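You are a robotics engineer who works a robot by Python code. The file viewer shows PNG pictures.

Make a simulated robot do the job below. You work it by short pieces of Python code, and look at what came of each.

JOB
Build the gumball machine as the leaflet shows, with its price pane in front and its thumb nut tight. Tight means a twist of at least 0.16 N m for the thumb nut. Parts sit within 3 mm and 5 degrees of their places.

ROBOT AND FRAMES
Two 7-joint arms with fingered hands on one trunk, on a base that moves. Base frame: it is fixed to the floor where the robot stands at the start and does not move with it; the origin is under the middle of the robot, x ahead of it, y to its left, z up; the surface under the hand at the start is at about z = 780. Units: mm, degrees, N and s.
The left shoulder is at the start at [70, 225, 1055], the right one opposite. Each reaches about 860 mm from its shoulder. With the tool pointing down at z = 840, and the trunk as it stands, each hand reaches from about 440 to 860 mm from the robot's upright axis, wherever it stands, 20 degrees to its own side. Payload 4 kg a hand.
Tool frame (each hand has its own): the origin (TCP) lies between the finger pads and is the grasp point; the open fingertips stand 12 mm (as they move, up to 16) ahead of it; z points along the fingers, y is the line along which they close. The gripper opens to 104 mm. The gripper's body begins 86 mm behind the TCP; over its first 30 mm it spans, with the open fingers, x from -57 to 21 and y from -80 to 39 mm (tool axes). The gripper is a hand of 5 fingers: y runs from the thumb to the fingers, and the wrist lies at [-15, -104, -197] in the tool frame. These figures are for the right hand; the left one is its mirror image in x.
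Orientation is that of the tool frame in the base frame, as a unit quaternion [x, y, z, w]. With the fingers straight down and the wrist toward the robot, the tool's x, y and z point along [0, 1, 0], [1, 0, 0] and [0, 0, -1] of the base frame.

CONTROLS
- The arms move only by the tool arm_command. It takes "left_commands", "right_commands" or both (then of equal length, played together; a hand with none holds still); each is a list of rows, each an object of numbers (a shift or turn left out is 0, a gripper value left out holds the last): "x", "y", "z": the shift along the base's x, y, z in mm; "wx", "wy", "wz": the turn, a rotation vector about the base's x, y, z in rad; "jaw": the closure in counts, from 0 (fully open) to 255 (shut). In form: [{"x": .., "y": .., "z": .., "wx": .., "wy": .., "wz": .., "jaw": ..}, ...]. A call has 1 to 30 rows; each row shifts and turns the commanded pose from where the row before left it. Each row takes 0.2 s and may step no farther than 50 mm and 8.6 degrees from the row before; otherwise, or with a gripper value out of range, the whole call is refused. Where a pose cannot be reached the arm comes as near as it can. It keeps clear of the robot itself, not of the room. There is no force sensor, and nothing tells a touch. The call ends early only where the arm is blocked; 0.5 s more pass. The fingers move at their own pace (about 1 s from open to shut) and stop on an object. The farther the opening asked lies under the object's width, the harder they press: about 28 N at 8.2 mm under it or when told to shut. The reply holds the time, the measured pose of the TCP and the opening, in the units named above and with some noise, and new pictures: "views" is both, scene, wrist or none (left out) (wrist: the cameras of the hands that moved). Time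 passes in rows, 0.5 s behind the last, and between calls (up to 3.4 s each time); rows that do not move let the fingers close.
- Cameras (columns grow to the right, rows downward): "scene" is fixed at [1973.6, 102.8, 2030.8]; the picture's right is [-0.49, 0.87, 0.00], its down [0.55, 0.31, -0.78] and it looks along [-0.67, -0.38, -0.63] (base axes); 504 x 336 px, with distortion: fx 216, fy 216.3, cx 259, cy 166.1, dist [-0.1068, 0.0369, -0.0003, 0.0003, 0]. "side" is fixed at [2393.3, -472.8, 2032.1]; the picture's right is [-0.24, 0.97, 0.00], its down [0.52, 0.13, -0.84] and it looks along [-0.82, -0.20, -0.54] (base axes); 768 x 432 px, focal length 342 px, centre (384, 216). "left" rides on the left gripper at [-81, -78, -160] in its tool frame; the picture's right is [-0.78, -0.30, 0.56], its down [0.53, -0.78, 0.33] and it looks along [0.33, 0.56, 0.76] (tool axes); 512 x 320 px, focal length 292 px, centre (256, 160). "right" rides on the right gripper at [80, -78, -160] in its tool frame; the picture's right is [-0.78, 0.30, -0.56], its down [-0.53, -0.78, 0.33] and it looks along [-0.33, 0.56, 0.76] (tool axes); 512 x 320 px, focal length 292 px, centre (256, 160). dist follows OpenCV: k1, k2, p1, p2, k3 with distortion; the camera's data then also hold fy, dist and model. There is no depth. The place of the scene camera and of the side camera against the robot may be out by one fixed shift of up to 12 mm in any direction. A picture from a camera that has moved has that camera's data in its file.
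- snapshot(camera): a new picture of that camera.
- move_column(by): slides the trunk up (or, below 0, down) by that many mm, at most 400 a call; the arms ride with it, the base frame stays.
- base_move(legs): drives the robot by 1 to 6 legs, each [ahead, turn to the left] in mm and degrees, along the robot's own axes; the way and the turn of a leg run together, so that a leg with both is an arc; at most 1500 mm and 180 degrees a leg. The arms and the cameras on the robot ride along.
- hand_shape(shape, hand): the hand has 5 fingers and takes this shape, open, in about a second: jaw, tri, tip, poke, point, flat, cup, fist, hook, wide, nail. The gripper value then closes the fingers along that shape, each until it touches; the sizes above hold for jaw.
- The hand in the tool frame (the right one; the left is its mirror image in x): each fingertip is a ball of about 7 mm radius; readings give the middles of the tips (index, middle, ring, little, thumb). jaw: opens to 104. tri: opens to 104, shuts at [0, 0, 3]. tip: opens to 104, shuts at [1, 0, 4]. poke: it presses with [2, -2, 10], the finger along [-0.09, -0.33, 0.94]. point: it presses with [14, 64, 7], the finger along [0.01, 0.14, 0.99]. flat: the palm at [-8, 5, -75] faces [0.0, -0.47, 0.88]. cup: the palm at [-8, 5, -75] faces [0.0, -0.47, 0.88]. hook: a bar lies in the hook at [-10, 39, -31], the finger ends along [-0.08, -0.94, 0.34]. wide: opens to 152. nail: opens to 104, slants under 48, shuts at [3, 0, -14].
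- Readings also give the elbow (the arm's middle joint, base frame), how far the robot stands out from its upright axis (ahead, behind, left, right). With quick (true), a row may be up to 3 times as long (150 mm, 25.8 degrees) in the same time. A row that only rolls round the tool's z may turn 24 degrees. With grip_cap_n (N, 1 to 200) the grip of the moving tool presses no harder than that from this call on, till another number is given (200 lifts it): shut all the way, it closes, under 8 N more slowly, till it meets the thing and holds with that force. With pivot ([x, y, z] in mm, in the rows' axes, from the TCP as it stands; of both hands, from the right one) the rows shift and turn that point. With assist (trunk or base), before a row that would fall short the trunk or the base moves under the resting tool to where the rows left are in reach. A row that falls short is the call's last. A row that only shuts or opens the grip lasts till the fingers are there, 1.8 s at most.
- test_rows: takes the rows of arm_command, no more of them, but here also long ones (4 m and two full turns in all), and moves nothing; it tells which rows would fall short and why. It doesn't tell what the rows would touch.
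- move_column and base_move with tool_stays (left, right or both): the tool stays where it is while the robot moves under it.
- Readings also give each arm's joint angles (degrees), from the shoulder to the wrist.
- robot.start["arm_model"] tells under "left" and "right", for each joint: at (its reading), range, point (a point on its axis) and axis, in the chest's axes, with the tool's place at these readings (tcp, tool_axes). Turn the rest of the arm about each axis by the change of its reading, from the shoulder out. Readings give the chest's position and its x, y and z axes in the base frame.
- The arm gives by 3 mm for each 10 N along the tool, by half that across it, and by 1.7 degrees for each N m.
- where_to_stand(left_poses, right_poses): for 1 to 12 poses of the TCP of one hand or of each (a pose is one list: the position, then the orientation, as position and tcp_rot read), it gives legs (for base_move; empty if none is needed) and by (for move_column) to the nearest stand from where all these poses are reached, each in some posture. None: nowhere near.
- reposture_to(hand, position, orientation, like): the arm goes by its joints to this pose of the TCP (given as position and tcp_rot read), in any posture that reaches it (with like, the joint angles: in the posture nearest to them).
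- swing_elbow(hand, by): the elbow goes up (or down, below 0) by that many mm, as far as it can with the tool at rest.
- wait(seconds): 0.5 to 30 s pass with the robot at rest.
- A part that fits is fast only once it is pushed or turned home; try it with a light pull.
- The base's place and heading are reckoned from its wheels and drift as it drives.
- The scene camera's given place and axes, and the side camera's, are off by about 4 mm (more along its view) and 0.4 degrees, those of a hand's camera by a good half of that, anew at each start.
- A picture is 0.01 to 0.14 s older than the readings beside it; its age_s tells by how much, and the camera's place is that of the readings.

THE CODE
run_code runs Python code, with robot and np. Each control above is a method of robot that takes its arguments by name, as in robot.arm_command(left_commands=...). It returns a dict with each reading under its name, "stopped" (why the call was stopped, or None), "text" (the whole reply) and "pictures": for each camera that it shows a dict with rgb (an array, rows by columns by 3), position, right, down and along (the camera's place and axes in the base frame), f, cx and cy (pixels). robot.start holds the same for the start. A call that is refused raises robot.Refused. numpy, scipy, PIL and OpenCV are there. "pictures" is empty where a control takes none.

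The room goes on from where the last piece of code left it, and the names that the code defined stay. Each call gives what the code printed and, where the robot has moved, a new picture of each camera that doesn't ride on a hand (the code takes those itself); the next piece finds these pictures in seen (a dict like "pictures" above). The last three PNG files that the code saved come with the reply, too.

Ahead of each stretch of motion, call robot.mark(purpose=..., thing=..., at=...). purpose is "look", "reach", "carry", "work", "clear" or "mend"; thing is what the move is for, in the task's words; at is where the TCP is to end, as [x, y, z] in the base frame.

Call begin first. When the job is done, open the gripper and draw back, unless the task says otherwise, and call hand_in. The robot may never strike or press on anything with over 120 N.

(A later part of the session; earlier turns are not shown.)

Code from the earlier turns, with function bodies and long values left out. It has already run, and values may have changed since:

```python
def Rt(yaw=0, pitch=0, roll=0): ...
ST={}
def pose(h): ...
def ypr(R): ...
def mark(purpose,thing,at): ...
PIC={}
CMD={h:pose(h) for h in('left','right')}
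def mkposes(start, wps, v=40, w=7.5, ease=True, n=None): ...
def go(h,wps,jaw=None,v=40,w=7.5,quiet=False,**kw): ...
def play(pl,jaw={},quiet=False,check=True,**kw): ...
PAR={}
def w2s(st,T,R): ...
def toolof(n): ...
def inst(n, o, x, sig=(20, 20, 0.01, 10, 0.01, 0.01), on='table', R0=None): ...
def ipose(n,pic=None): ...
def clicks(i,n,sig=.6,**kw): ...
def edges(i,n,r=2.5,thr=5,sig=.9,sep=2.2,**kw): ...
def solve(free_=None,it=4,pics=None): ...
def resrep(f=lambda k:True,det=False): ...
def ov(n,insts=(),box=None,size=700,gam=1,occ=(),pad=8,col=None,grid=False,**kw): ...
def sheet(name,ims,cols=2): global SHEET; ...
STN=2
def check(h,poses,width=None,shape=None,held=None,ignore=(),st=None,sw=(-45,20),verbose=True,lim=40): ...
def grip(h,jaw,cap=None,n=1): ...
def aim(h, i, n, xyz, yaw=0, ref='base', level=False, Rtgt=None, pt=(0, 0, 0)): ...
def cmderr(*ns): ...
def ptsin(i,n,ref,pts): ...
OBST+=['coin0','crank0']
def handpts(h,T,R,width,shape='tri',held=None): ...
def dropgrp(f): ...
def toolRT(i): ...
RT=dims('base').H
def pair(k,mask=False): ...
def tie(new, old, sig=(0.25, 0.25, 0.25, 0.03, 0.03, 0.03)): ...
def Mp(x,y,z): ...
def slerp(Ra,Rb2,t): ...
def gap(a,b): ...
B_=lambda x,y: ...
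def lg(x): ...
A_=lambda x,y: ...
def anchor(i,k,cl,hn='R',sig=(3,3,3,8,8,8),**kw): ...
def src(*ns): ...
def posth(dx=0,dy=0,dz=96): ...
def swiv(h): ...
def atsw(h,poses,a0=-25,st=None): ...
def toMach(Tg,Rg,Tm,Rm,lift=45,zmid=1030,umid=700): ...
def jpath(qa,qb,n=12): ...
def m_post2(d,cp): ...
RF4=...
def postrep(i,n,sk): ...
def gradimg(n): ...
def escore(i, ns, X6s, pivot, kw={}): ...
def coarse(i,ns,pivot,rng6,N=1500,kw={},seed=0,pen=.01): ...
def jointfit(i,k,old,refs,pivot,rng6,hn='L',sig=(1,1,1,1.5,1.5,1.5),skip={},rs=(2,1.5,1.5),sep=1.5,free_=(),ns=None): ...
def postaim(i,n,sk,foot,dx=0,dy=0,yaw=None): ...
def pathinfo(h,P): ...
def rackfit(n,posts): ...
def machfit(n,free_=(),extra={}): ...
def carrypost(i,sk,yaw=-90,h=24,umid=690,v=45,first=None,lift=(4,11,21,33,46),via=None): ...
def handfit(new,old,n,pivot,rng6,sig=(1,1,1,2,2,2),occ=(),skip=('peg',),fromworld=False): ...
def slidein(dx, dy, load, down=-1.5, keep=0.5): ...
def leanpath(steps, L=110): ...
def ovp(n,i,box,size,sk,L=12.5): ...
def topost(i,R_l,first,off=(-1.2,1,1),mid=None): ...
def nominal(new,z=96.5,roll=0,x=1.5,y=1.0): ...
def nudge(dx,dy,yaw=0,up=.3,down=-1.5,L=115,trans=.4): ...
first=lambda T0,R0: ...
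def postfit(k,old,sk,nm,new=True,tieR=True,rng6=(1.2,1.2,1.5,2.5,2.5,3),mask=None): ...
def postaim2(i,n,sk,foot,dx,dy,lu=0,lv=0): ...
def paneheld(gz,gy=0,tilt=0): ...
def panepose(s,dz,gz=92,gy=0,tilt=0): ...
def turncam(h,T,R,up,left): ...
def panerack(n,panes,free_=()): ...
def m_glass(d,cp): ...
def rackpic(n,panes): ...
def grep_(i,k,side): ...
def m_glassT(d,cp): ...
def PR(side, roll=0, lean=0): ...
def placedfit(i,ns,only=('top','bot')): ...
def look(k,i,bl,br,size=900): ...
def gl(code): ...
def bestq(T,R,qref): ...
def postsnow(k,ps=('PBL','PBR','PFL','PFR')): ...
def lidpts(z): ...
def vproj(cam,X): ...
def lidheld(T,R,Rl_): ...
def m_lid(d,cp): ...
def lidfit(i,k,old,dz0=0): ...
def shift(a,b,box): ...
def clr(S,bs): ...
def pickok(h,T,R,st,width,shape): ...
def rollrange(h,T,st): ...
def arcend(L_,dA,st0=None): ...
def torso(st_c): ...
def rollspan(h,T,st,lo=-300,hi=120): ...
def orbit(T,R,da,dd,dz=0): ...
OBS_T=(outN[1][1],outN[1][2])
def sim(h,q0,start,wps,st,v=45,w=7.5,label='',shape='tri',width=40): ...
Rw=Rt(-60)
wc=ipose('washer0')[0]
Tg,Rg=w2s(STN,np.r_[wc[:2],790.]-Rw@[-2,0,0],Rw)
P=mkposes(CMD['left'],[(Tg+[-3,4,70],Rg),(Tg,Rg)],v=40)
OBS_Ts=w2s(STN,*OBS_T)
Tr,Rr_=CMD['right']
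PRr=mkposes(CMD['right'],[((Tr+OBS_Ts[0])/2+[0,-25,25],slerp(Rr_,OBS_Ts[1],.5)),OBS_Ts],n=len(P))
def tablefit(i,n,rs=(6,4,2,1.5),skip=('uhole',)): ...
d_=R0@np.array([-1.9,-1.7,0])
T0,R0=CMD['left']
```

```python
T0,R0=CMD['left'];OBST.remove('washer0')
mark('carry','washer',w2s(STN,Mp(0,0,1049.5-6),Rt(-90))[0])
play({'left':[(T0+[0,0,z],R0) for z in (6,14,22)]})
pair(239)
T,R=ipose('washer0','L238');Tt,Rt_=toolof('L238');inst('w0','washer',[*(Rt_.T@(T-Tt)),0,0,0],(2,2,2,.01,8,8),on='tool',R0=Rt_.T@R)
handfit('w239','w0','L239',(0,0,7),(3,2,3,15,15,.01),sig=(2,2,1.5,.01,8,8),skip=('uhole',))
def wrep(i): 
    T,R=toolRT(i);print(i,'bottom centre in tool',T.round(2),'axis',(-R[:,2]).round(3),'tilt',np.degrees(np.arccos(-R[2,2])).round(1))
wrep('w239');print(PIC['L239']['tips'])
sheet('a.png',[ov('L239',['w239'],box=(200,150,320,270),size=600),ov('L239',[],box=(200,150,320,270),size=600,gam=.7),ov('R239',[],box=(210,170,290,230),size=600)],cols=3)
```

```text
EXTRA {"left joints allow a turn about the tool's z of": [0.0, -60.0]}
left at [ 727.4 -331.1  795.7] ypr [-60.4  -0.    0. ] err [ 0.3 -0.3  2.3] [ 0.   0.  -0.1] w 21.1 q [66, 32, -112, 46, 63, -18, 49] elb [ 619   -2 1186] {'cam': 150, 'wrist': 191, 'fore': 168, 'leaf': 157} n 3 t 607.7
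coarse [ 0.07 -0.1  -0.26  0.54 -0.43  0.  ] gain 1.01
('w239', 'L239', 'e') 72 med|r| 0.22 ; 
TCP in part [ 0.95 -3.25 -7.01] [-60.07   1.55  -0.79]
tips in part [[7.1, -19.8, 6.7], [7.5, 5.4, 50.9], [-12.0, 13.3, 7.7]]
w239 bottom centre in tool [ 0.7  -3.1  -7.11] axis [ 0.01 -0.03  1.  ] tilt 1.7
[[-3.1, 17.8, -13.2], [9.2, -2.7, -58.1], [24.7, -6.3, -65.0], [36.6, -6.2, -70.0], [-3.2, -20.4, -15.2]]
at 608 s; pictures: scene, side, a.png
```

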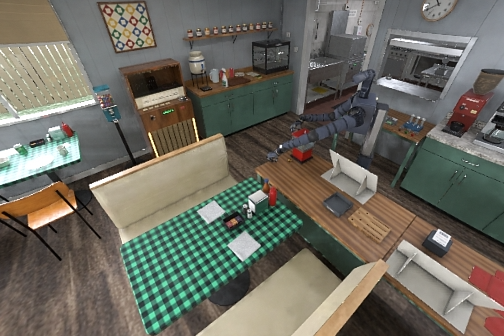

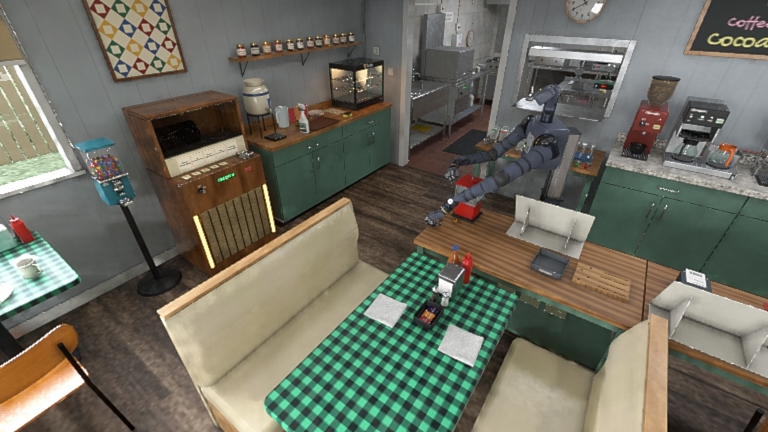

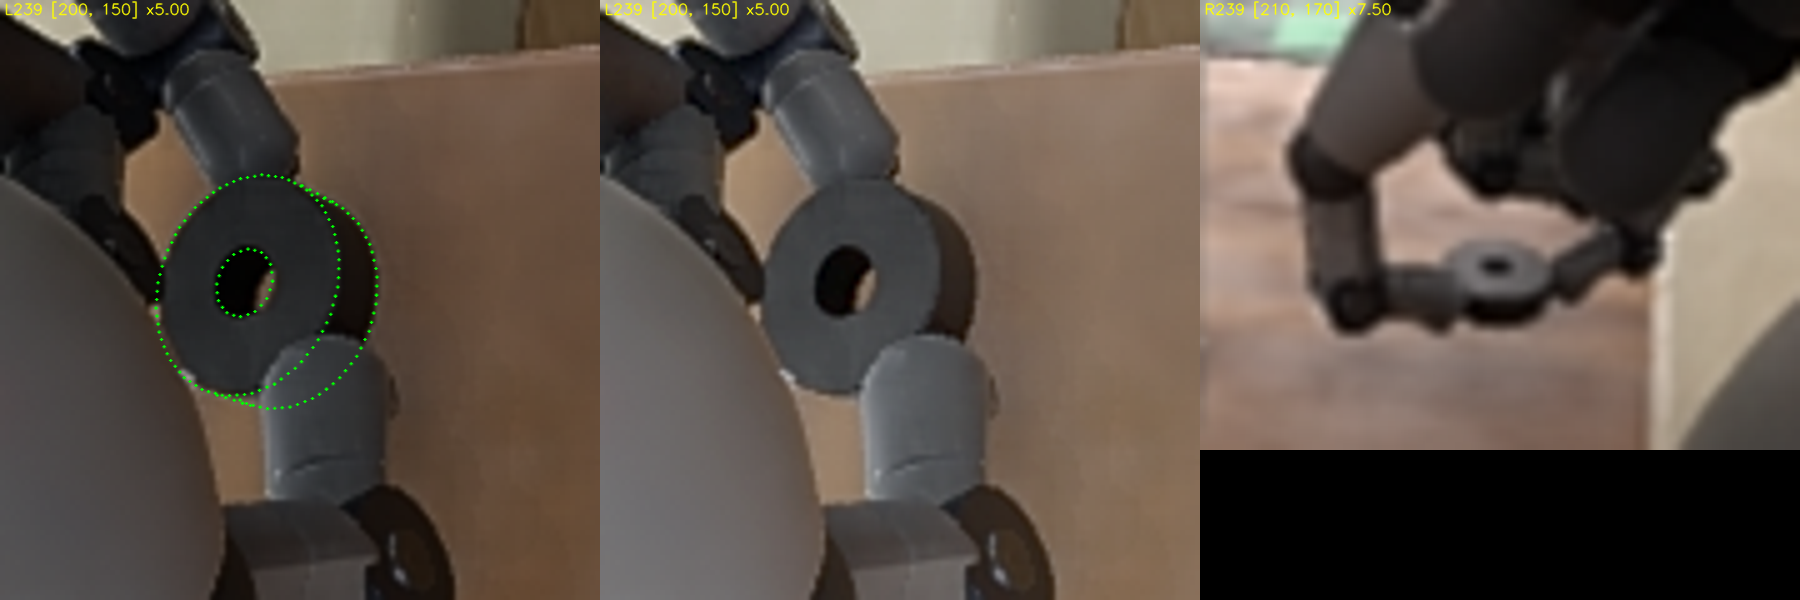

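```python
Tin_,Rin2=toolRT('w239');Rq=Rt(-90)
Th,Rh=w2s(STN,Mp(0,0,780.04+RT+7)-Rq@Tin_,Rq);Th=Th-[0,0,1];print(Th)
P=mkposes(CMD['left'],[((715,-322,880),R0),((660,-280,1035),Rt(-72)),(Th+[75,-14,22],Rh),(Th+[14,-2,8],Rh),(Th,Rh)],v=45)
pathinfo('left',P);check('left',P,width=24,shape='nail');print(min(gap(handpts('left',*p,24,'nail'),handpts('right',*pose('right'),40)) for p in P))
play({'left':P})
pair(240)
sheet('a.png',[ov('L240',['w239','lidM'],box=(130,50,470,320),size=900),ov('R240',['lidM','base'],box=(0,0,260,220),size=900)],cols=2)
```

```text
[ 445.51 -222.96 1072.15]
end q [ 89.  55. -98. 132.  52. -61.  59.] min margin 12 max q2 64 elb [ 683.   95. 1306.] leaf 146 n 13
check 13 {'hand-table': (22, 0, 16), 'hand-base': (4, 12, 11), 'hand-lidM': (11, 12, 16)}
100.84412438300849
EXTRA {"left joints allow a turn about the tool's z of": [220.0, -110.0]}
left at [ 446.2 -225.1 1073.1] ypr [-90.   -0.   -0.4] err [ 0.7 -2.2  1. ] [0.  0.4 0.3] w 21.3 q [97, 54, -108, 132, 52, -57, 63] elb [ 681   91 1337] {'cam': 161, 'wrist': 57, 'fore': 150, 'leaf': 225} n 13 t 610.8
at 611 s; pictures: scene, side, a.png
```

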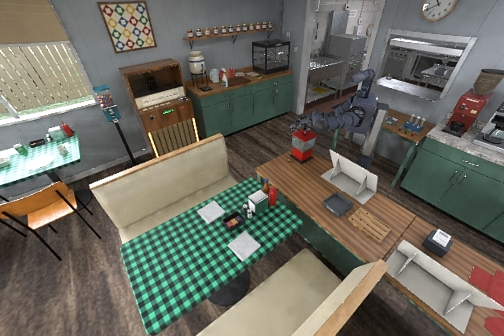

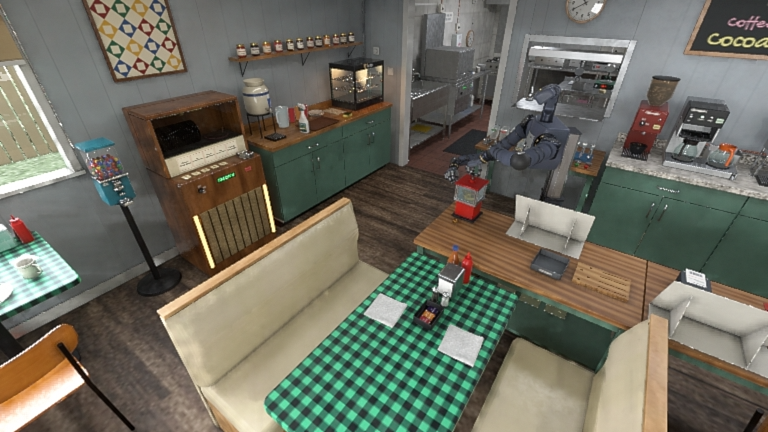

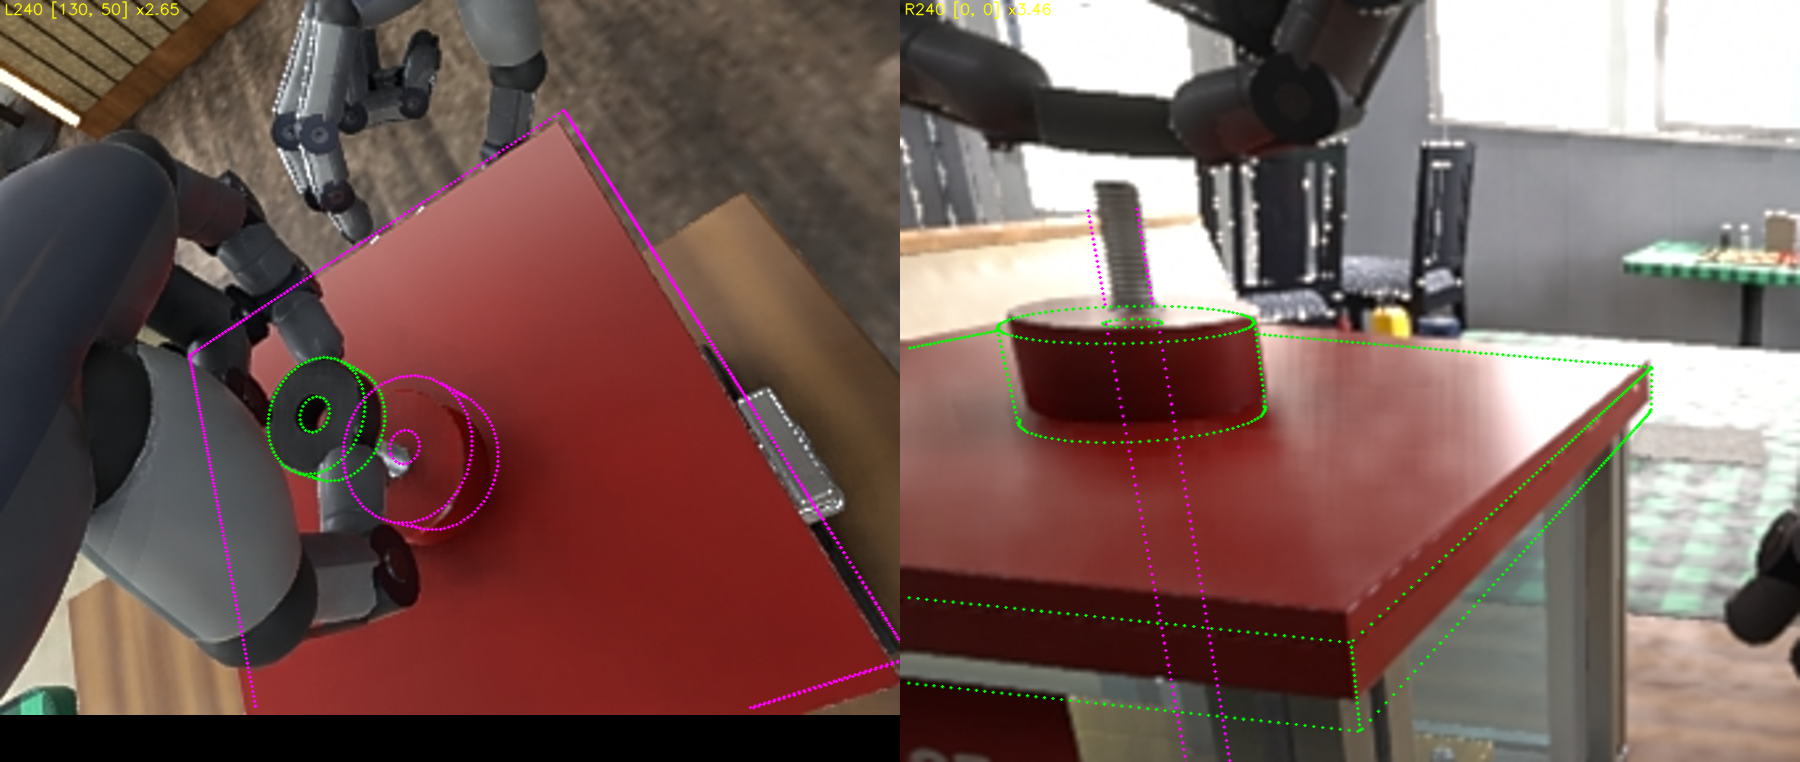

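```python
clicks('lidM','R240',sig=1,tFR=(129.0,176.4),bFR=(131,201.8),tBR=(215.7,103.8));clicks('lidM','L240',sig=1,tFR=(339.7,95.9))
ns=['L240','R240'];FR=['st_%s'%STN]+['pic_'+n for n in ns]
for n in ns: PAR['pic_'+n]['s'][:]=[2,2,2.5,.3,.3,.3]
solve(FR,pics=ns,it=3)
LL=dict(sep=1.5,skip=('hole','obB','obL','obF','obR','ov','foot','bs','boss'));LR=dict(sep=1.5,skip=('hole','obB','obL','boss','otB','otL'))
def topfit(ns,rs=(4,2.5,2,1.5),FR=None,occ=()):
    for r_ in rs:
        for n in ns:
            if n[0]=='L': edges('lidM',n,r=r_,**LL)
            else:
                edges('lidM',n,r=r_,**LR);edges('base',n,r=min(r_,2),only=('thr',),occ=['lidM',*occ]);edges('PFR',n,r=min(r_,2.5),occ=['lidM'],**RF4['PFR']);edges('PBR',n,r=min(r_,2),occ=['lidM','PFR'],**RF4['PBR'])
        solve(FR or ['pic_'+n for n in ns],pics=ns,it=2)
topfit(ns,FR=FR);dropgrp(lambda k:k[0]=='lidM' and k[2]=='c');topfit(ns,rs=(1.5,),FR=FR)
resrep(lambda k:k[1] in ns,det=True);print(PAR['st_%s'%STN]['x']);cmderr(*ns)
sheet('a.png',[ov('L240',['w239','lidM','base'],box=(210,160,340,270),size=900),ov('R240',['lidM','base'],box=(0,10,130,140),size=900)],cols=2)
```

```text
('lidM', 'L240', 'e') {'otB': (-0.01, 11), 'otR': (-0.0, 65), 'otL': (0.02, 15)}
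('lidM', 'R240', 'e') {'otF': (-0.01, 80), 'otR': (-0.17, 73), 'obF': (0.05, 82), 'obR': (0.17, 77), 'ovFR': (0.74, 15), 'ovBR': (0.59, 6), 'foot': (0.28, 42), 'bsa': (0.29, 11), 'bsb': (-0.83, 15)}
('base', 'R240', 'e') {'thra': (1.0, 18), 'thrb': (-0.74, 19)}
('PFR', 'R240', 'e') {'vFR': (-0.4, 71), 'gxFR': (0.18, 73), 'gyFR': (-0.82, 74), 'vFL': (0.13, 75), 'vBR': (0.3, 77), 'gyBR': (-0.03, 77)}
('PBR', 'R240', 'e') {'vFR': (-0.28, 61), 'gxFR': (0.57, 58), 'gyFR': (0.97, 2), 'vFL': (0.16, 49), 'gxFL': (-0.95, 43), 'bxFL': (0.28, 1), 'vBR': (0.17, 61), 'gyBR': (-0.86, 1)}

[ 5.09 -3.74  0.61]
L240 seen-cmd [ 1.7  -2.83 -0.37] [0.02 0.29 0.32] reads [ 0.7 -2.2  1. ] [ 2.5 -1.5  0.5]
R240 seen-cmd [-0.4  -1.04 -4.33] [ 0.04  0.14 -0.09] reads [-0.8 -2.  -2.2] [ 0.2 -1.8 -1.5]
at 611 s; pictures: a.png
```

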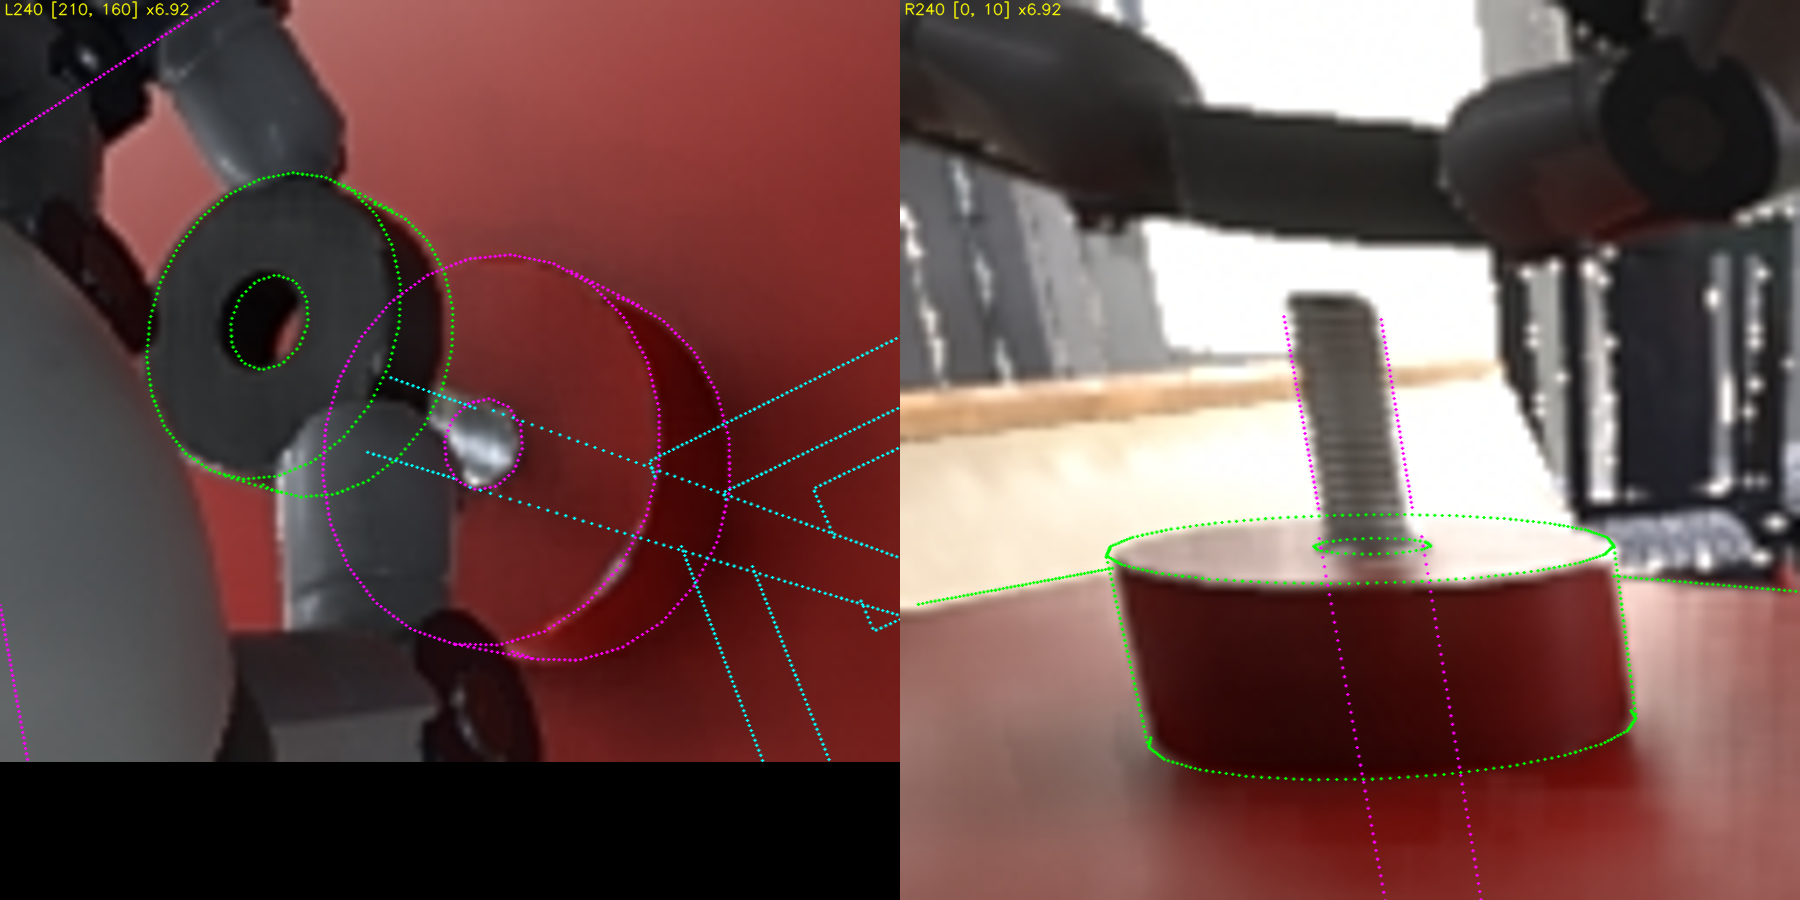

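```python
LL=dict(sep=0.1,skip=('hole','obB','obL','obF','obR','ov','foot','bs','boss'))
def smallfit(i,k,old,o='washer',skL=('uhole',),skR=('uhole','hole'),rng6=(2,2,2,10,10,.01),thrR=12,pv=7):
    ns=['L%d'%k,'R%d'%k];topfit(ns,rs=(4,2.5,1.5))
    T,R=toolRT(old);dropgrp(lambda q:q[0]==i);inst(i,o,[*T,0,0,0],(1.5,1.5,1.5,.01,6,6),on='@L%d'%k,R0=R)
    coarse(i,ns,(0,0,pv),rng6,N=2500,kw={'L':dict(skip=skL),'R':dict(skip=skR)})
    for r_ in (2.5,2,1.5,1.5):
        edges(i,ns[0],r=r_,sep=1.5,skip=skL,thr=4);edges(i,ns[1],r=r_,sep=1.0,skip=skR,thr=thrR)
        solve(['p_'+i]+['pic_'+n for n in ns],pics=ns,it=2)
    resrep(lambda q:q[0]==i,det=True);cmderr(ns[0]);wrep(i)
    p_=ptsin(i,ns[0],'base',[(0,0,0),(0,0,10)]);ax=(p_[1]-p_[0])/10;print('bottom centre over rod top',(p_[0]-[0,0,RT]).round(2),'lean toward x,y',np.degrees(ax[:2]).round(1))
smallfit('w240',240,'w239')
def look2(k,i,bl=(215,165,305,255),br=(10,10,110,110)): sheet('a.png',[ov('L%d'%k,[i],box=bl,size=600),ov('R%d'%k,[i,'base'],box=br,size=600),ov('R%d'%k,[],box=br,size=600,gam=.5)],cols=3)
look2(240,'w240')
```

```text
coarse [ 1.45 -0.28 -1.27  1.26  1.35  0.  ] gain 1.18
('w240', 'L240', 'e') {'top': (0.09, 22), 'hole': (-0.41, 24), 'bot': (-0.07, 20)}
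('w240', 'R240', 'e') {'top': (0.16, 27), 'bot': (-0.33, 28)}

L240 seen-cmd [ 1.71 -3.38 -0.67] [ 0.11  0.4  -0.09] reads [ 0.7 -2.2  1. ] [ 2.5 -1.5  0.5]
w240 bottom centre in tool [ 2.07 -2.03 -5.96] axis [ 0.01 -0.04  1.  ] tilt 2.3
bottom centre over rod top [ 0.06 -6.28  4.09] lean toward x,y [-0.2 -2.3]
at 611 s; pictures: a.png
```

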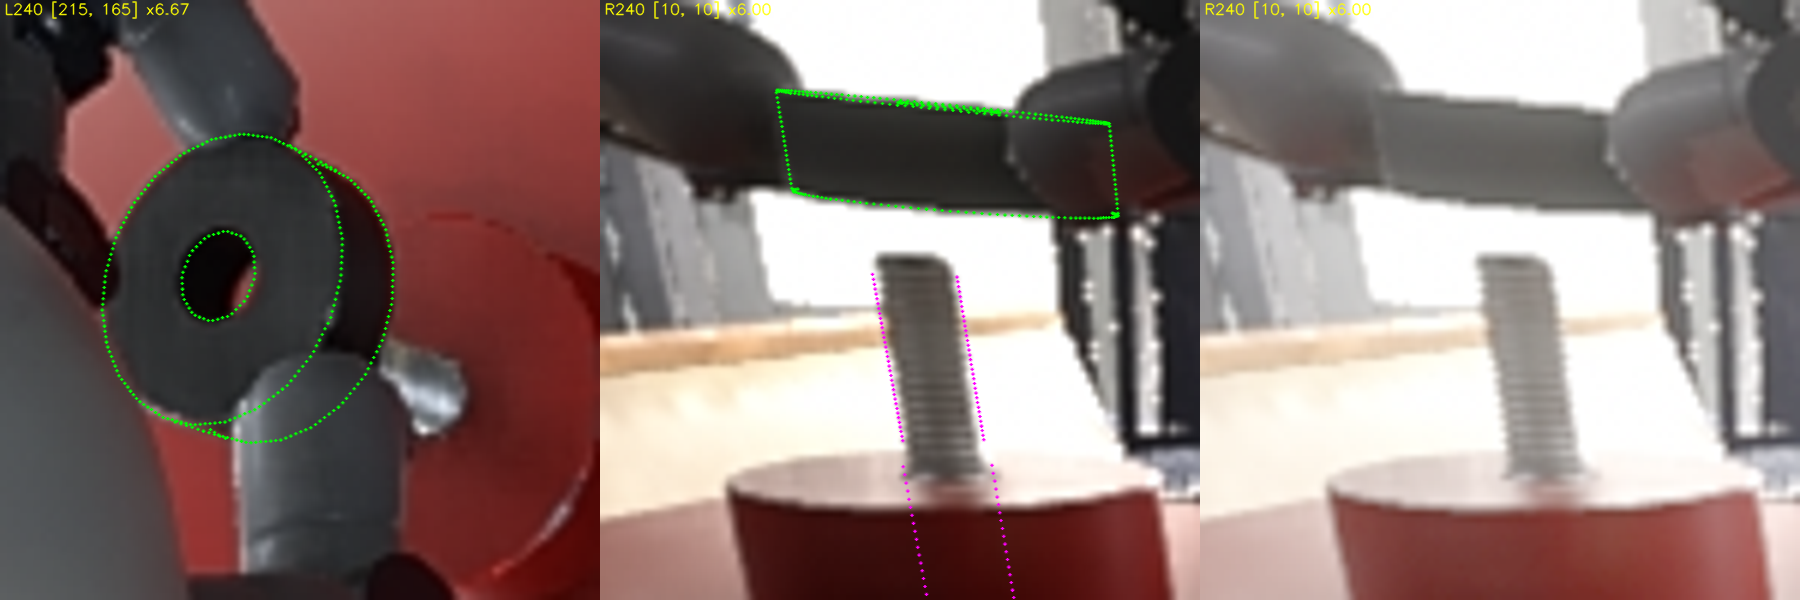

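```python
look2(240,'w240')
print(CMD['left'][0],ypr(CMD['left'][1]))
Tw_,Rw_=ipose('w240','L240');Tb_,Rb_=ipose('base','L240')
print((Rb_.T@Rw_).round(3))
yw=np.degrees(np.arctan2((Rb_.T@Rw_)[1,0],(Rb_.T@Rw_)[0,0]));print(yw)
for lv in (False,True):
    T_,R_=aim('left','w240','L240',(0,0,RT+1.5),yaw=yw,level=lv);print(lv,T_.round(2),ypr(R_).round(2),(T_-CMD['left'][0]).round(2))
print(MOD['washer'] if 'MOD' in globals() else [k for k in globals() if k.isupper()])
```

```text
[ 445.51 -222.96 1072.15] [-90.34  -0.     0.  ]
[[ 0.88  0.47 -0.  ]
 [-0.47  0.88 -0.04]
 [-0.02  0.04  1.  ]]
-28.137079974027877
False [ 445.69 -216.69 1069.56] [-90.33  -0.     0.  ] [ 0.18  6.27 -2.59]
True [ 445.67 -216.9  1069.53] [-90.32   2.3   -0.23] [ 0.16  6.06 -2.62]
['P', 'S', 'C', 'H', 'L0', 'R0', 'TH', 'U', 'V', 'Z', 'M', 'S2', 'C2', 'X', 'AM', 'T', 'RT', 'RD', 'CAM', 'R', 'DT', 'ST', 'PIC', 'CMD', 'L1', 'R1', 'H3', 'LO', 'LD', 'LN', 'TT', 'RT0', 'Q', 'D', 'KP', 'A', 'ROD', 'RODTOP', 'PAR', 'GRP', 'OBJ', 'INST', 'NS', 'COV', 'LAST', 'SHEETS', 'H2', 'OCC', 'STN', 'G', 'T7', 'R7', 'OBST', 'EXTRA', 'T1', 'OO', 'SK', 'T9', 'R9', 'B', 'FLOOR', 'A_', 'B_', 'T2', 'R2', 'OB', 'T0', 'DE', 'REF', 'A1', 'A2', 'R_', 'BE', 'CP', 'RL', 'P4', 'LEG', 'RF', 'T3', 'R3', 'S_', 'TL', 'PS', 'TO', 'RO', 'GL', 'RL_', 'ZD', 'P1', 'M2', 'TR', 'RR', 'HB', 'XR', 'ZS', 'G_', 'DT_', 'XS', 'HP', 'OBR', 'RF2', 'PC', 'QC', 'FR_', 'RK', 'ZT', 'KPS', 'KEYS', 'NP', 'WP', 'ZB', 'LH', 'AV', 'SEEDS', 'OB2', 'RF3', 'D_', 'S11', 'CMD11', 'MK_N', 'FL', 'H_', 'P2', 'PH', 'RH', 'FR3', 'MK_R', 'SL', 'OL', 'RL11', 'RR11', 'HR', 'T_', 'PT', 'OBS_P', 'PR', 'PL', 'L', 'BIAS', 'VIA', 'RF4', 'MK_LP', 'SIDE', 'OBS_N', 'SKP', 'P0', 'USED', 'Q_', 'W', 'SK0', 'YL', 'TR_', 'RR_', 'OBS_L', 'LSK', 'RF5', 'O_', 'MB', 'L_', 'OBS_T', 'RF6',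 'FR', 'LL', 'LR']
at 611 s; pictures: a.png
```

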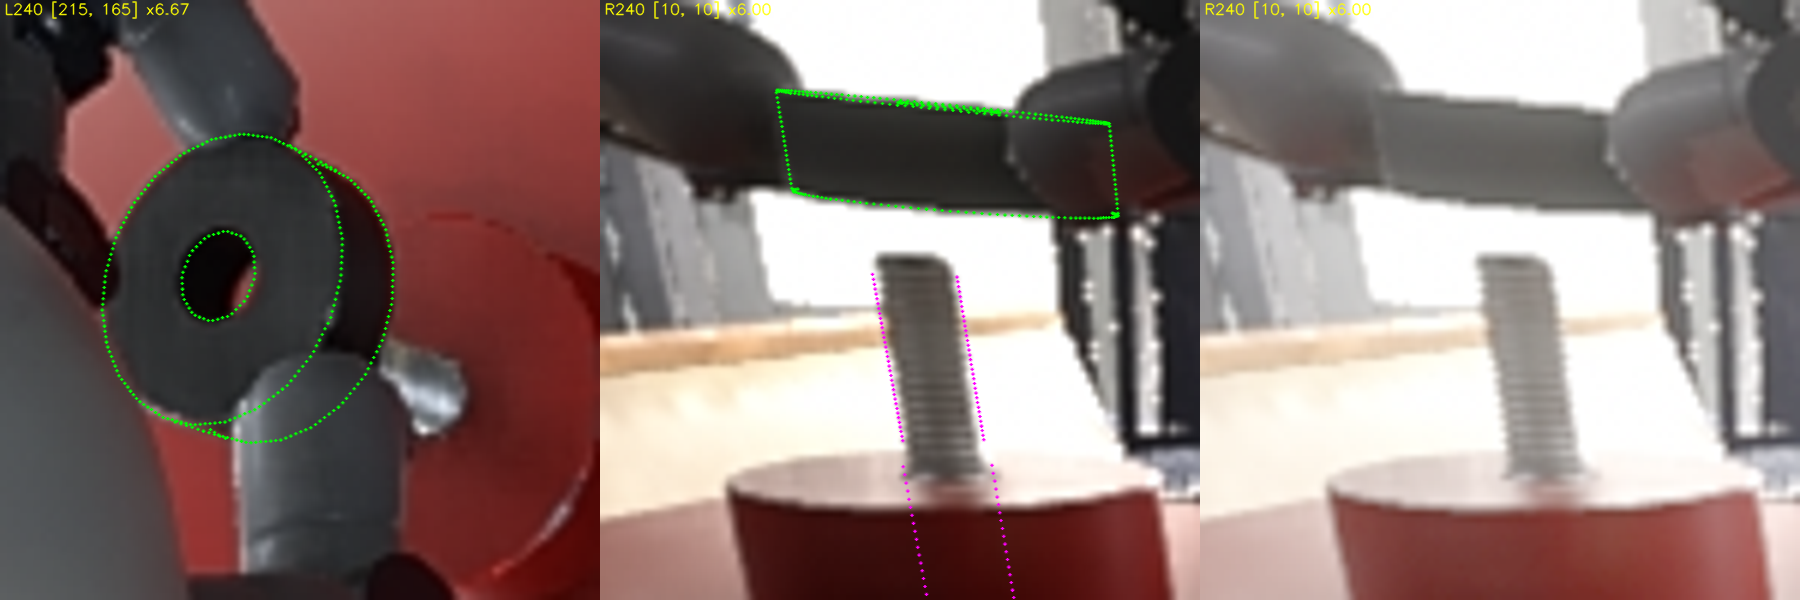

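```python
T_,R_=aim('left','w240','L240',(0,0,RT+1.5),yaw=yw,level=True)
mark('carry','washer',T_)
go('left',[(T_,R_)],v=5)
pair(241);tie('R241','R240');smallfit('w241',241,'w240');look2(241,'w241')
```

```text
EXTRA {"left joints allow a turn about the tool's z of": [220.0, -110.0]}
left at [ 446.4 -219.2 1069.7] ypr [-90.1   2.2  -0.1] err [ 0.8 -2.3  0.2] [ 0.  -0.1  0.2] w 21.3 q [96, 56, -108, 134, 47, -56, 65] elb [ 681  101 1329] {'cam': 161, 'wrist': 56, 'fore': 150, 'leaf': 213} n 2 t 611.6
coarse [-0.74  0.26  0.59  0.4   0.61  0.  ] gain 1.05
('w241', 'L241', 'e') {'top': (-0.09, 22), 'hole': (-0.43, 25), 'bot': (0.02, 20)}
('w241', 'R241', 'e') {'top': (0.22, 26), 'bot': (-0.39, 32), 'sb': (0.53, 4)}

L241 seen-cmd [ 1.5  -3.02 -1.22] [ 0.1  -0.14  0.  ] reads [ 0.8 -2.3  0.2] [ 1.7 -1.5  0.7]
w241 bottom centre in tool [ 1.72 -2.5  -6.6 ] axis [ 0.   -0.05  1.  ] tilt 2.8
bottom centre over rod top [-0.65  0.86  1.46] lean toward x,y [ 0.  -0.6]
at 612 s; pictures: scene, side, a.png
```

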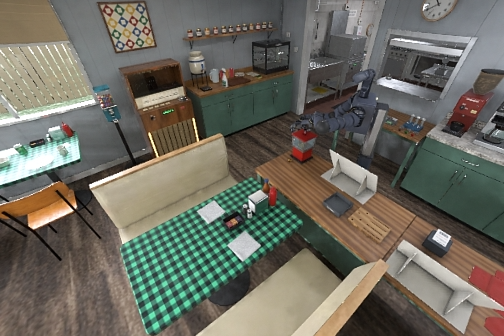

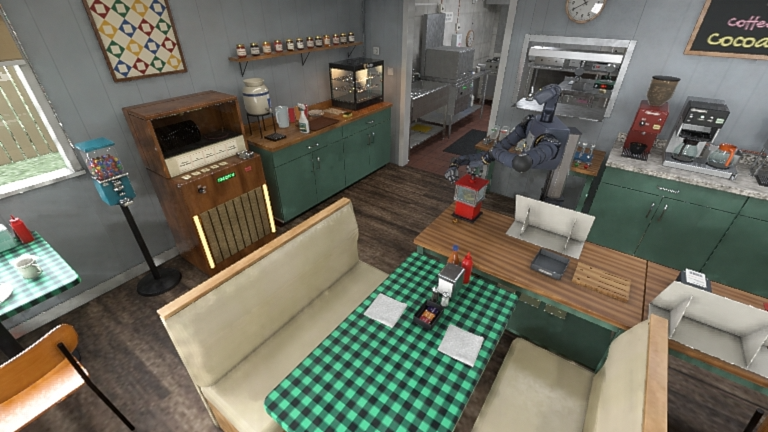

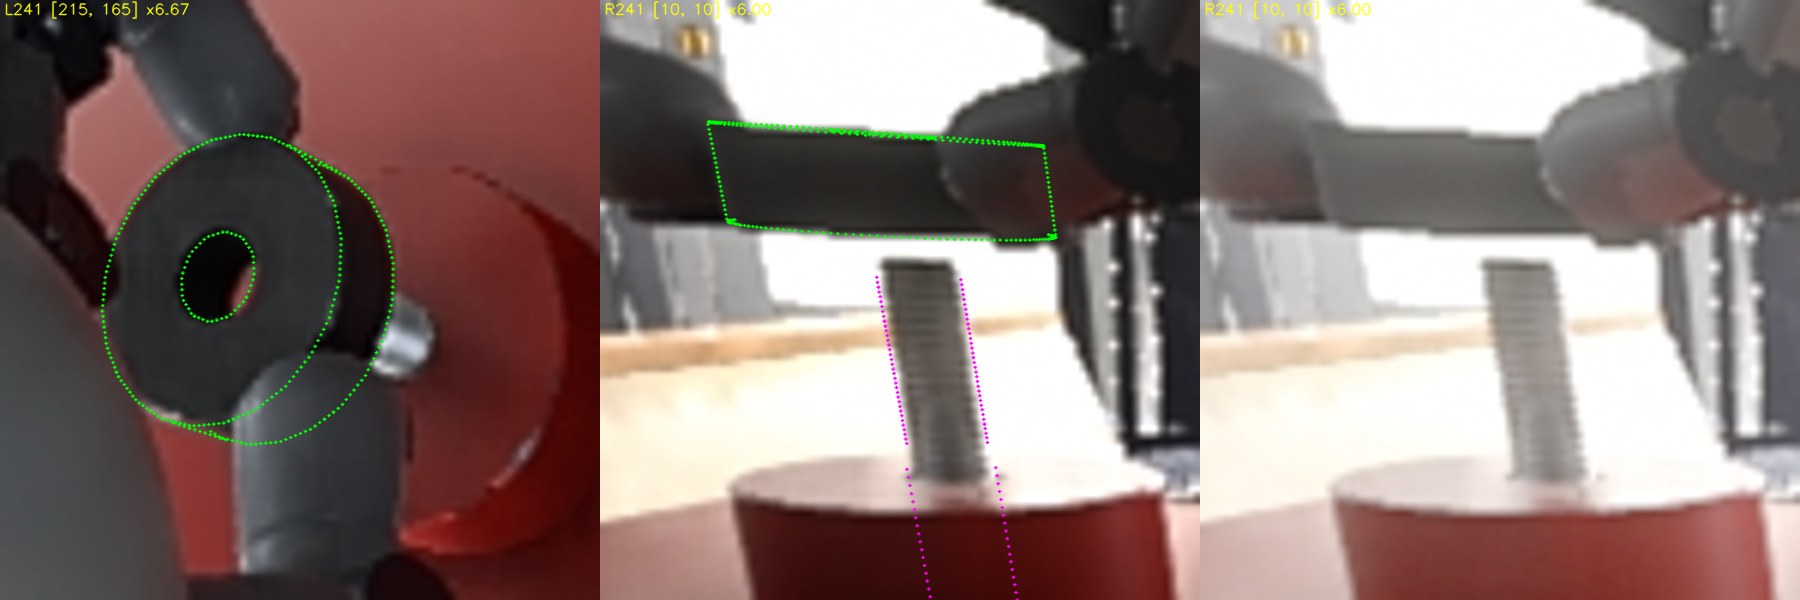

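```python
pair(242);tie('R242','R241');smallfit('w242',242,'w241');look2(242,'w242')
print(pose('left')[0]-CMD['left'][0], ST['left_fingertips'])
```

```text
coarse [-0.33 -0.07  0.01 -0.36  0.32  0.  ] gain 1.01
('w242', 'L242', 'e') {'top': (-0.08, 22), 'hole': (-0.42, 25), 'bot': (0.01, 20)}
('w242', 'R242', 'e') {'top': (0.22, 26), 'bot': (-0.42, 32), 'sb': (0.57, 3)}

L242 seen-cmd [ 1.5  -3.02 -1.21] [ 0.1  -0.14  0.  ] reads [ 0.8 -2.3  0.2] [ 1.7 -1.5  0.7]
w242 bottom centre in tool [ 1.73 -2.47 -6.58] axis [ 0.   -0.05  1.  ] tilt 2.8
bottom centre over rod top [-0.64  0.83  1.46] lean toward x,y [ 0.  -0.7]
[ 0.76 -2.32  0.17] [[-3.1, 17.8, -13.2], [9.2, -2.7, -58.1], [24.8, -5.6, -65.4], [36.6, -6.2, -70.0], [-0.7, -19.4, -15.3]]
at 612 s; pictures: a.png
```

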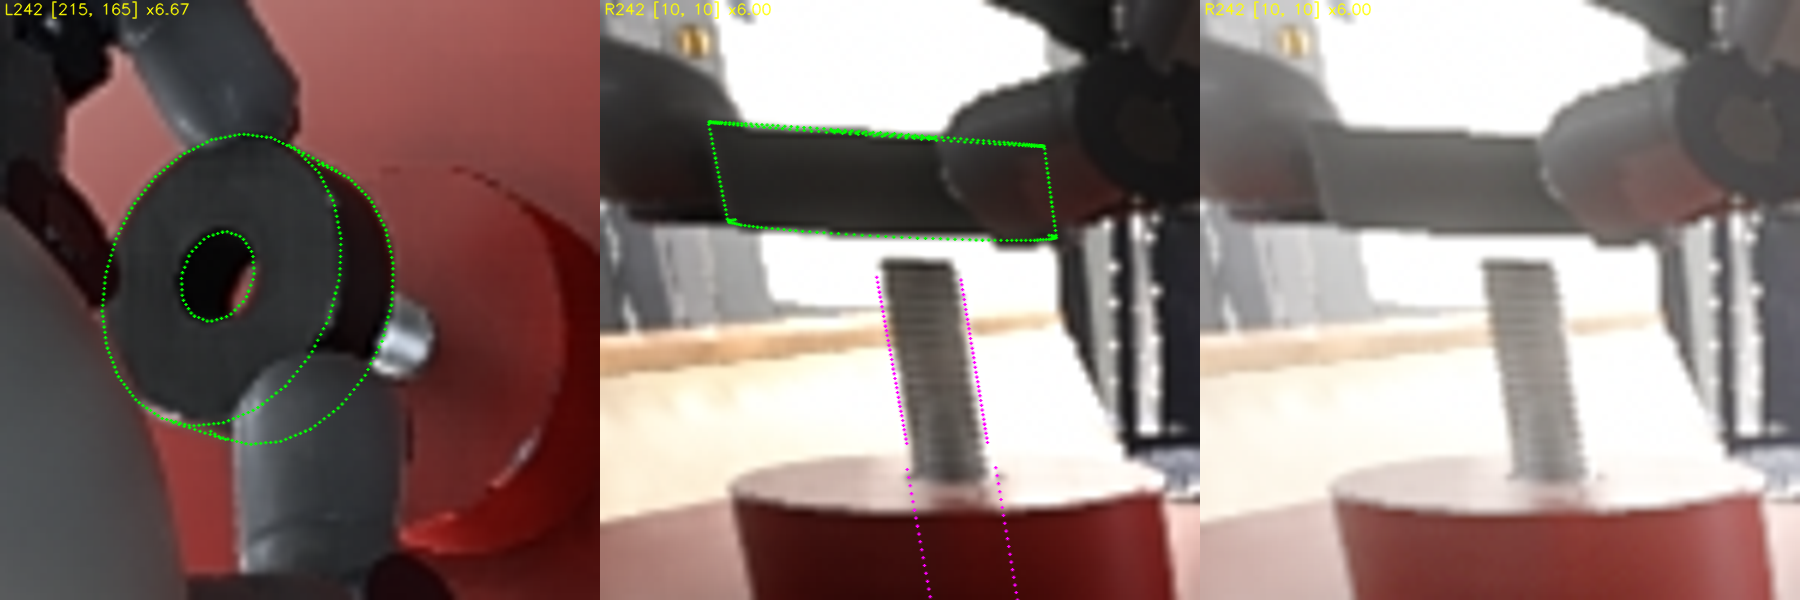

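```python
T0_,R0_=CMD['left']
d=np.array([0.6,-0.7,0])
P_=[(T0_+d+[0,0,-.5],R0_),(T0_+d+[0,0,-2.5],R0_),(T0_+d+[0,0,-5.5],R0_)]
mark('carry','washer',T0_+d+[0,0,-21])
play({'left':P_})
pair(243);tie('R243','R242');smallfit('w243',243,'w242');look2(243,'w243')
```

```text
EXTRA {"left joints allow a turn about the tool's z of": [220.0, -110.0]}
left at [ 446.4 -218.6 1065.4] ypr [-90.1   2.2  -0.3] err [ 0.1 -1.   1.4] [0.1 0.1 0.2] w 20.7 q [95, 56, -108, 133, 47, -56, 65] elb [ 685  102 1330] {'cam': 158, 'wrist': 52, 'fore': 147, 'leaf': 210} n 3 t 612.6
coarse [-0.71  0.05 -0.88 -0.6   1.44 -0.  ] gain 1.15
('w243', 'L243', 'e') {'top': (-0.14, 26), 'hole': (-0.19, 25), 'bot': (0.07, 21)}
('w243', 'R243', 'e') {'top': (0.24, 28), 'bot': (-0.35, 29), 'sb': (0.87, 4)}

L243 seen-cmd [ 1.4  -3.11 -0.23] [ 0.2  -0.08 -0.02] reads [ 0.1 -1.   1.4] [ 1.7 -0.7  0.8]
w243 bottom centre in tool [ 1.3  -2.57 -6.  ] axis [ 0.   -0.03  1.  ] tilt 1.6
bottom centre over rod top [-0.53  0.11 -3.65] lean toward x,y [0.1 0.5]
at 613 s; pictures: scene, side, a.png
```

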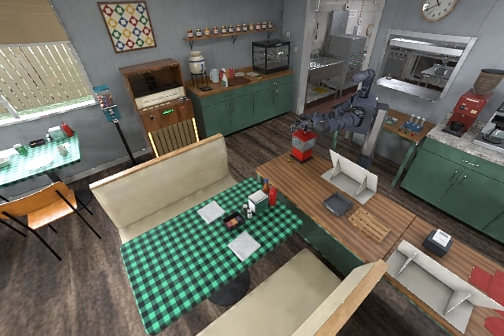

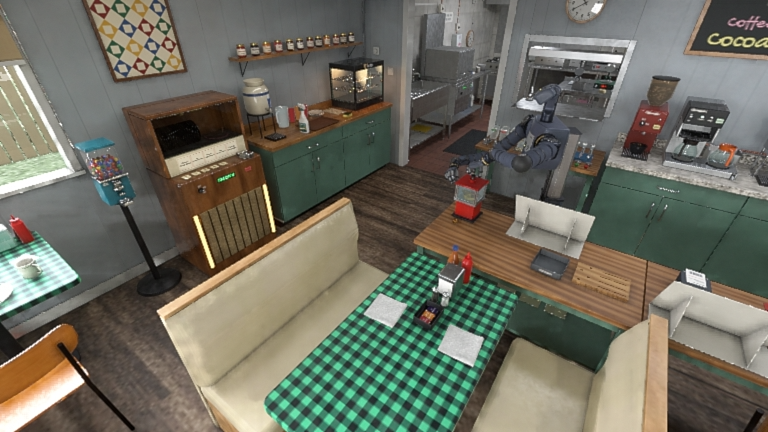

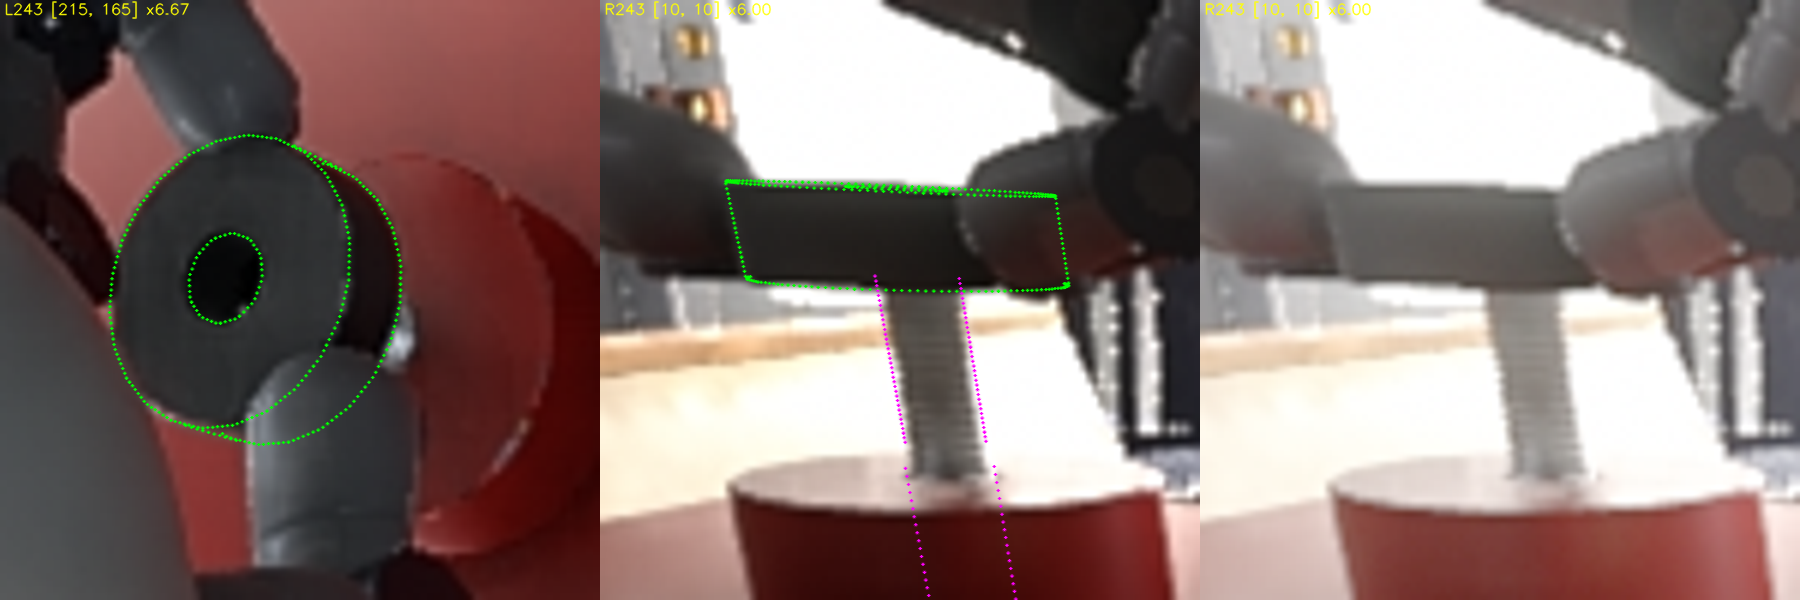

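```python
T0_,R0_=CMD['left']
d=np.array([0.4,0.0,0])
P_=[(T0_+d+[0,0,-z],R0_) for z in (3,8,13,17,19.5,20.5)]
play({'left':P_})
pair(244);tie('R244','R243');smallfit('w244',244,'w243');look2(244,'w244')
```

```text
EXTRA {"left joints allow a turn about the tool's z of": [30.0, -110.0]}
left at [ 446.2 -219.9 1046.2] ypr [-90.1   2.1  -0.2] err [-0.5 -2.3  2.7] [ 0.2 -0.1  0.2] w 21.0 q [92, 55, -109, 132, 42, -55, 66] elb [ 684  100 1316] {'cam': 142, 'wrist': 35, 'fore': 130, 'leaf': 195} n 6 t 614.0
coarse [ 0.91 -0.42 -0.93 -2.15  4.34 -0.  ] gain 1.06
('w244', 'L244', 'e') {'top': (-0.13, 24), 'hole': (0.07, 22), 'bot': (0.32, 22)}
('w244', 'R244', 'e') {'top': (0.21, 23), 'bot': (-0.79, 5)}

L244 seen-cmd [ 1.08 -3.41  0.56] [ 0.24 -0.16 -0.12] reads [-0.5 -2.3  2.7] [ 0.9 -1.6  2.2]
w244 bottom centre in tool [ 1.04 -1.57 -5.52] axis [-0.09  0.01  1.  ] tilt 5.0
bottom centre over rod top [ -0.67  -1.22 -23.79] lean toward x,y [5. 3.]
at 614 s; pictures: scene, side, a.png
```

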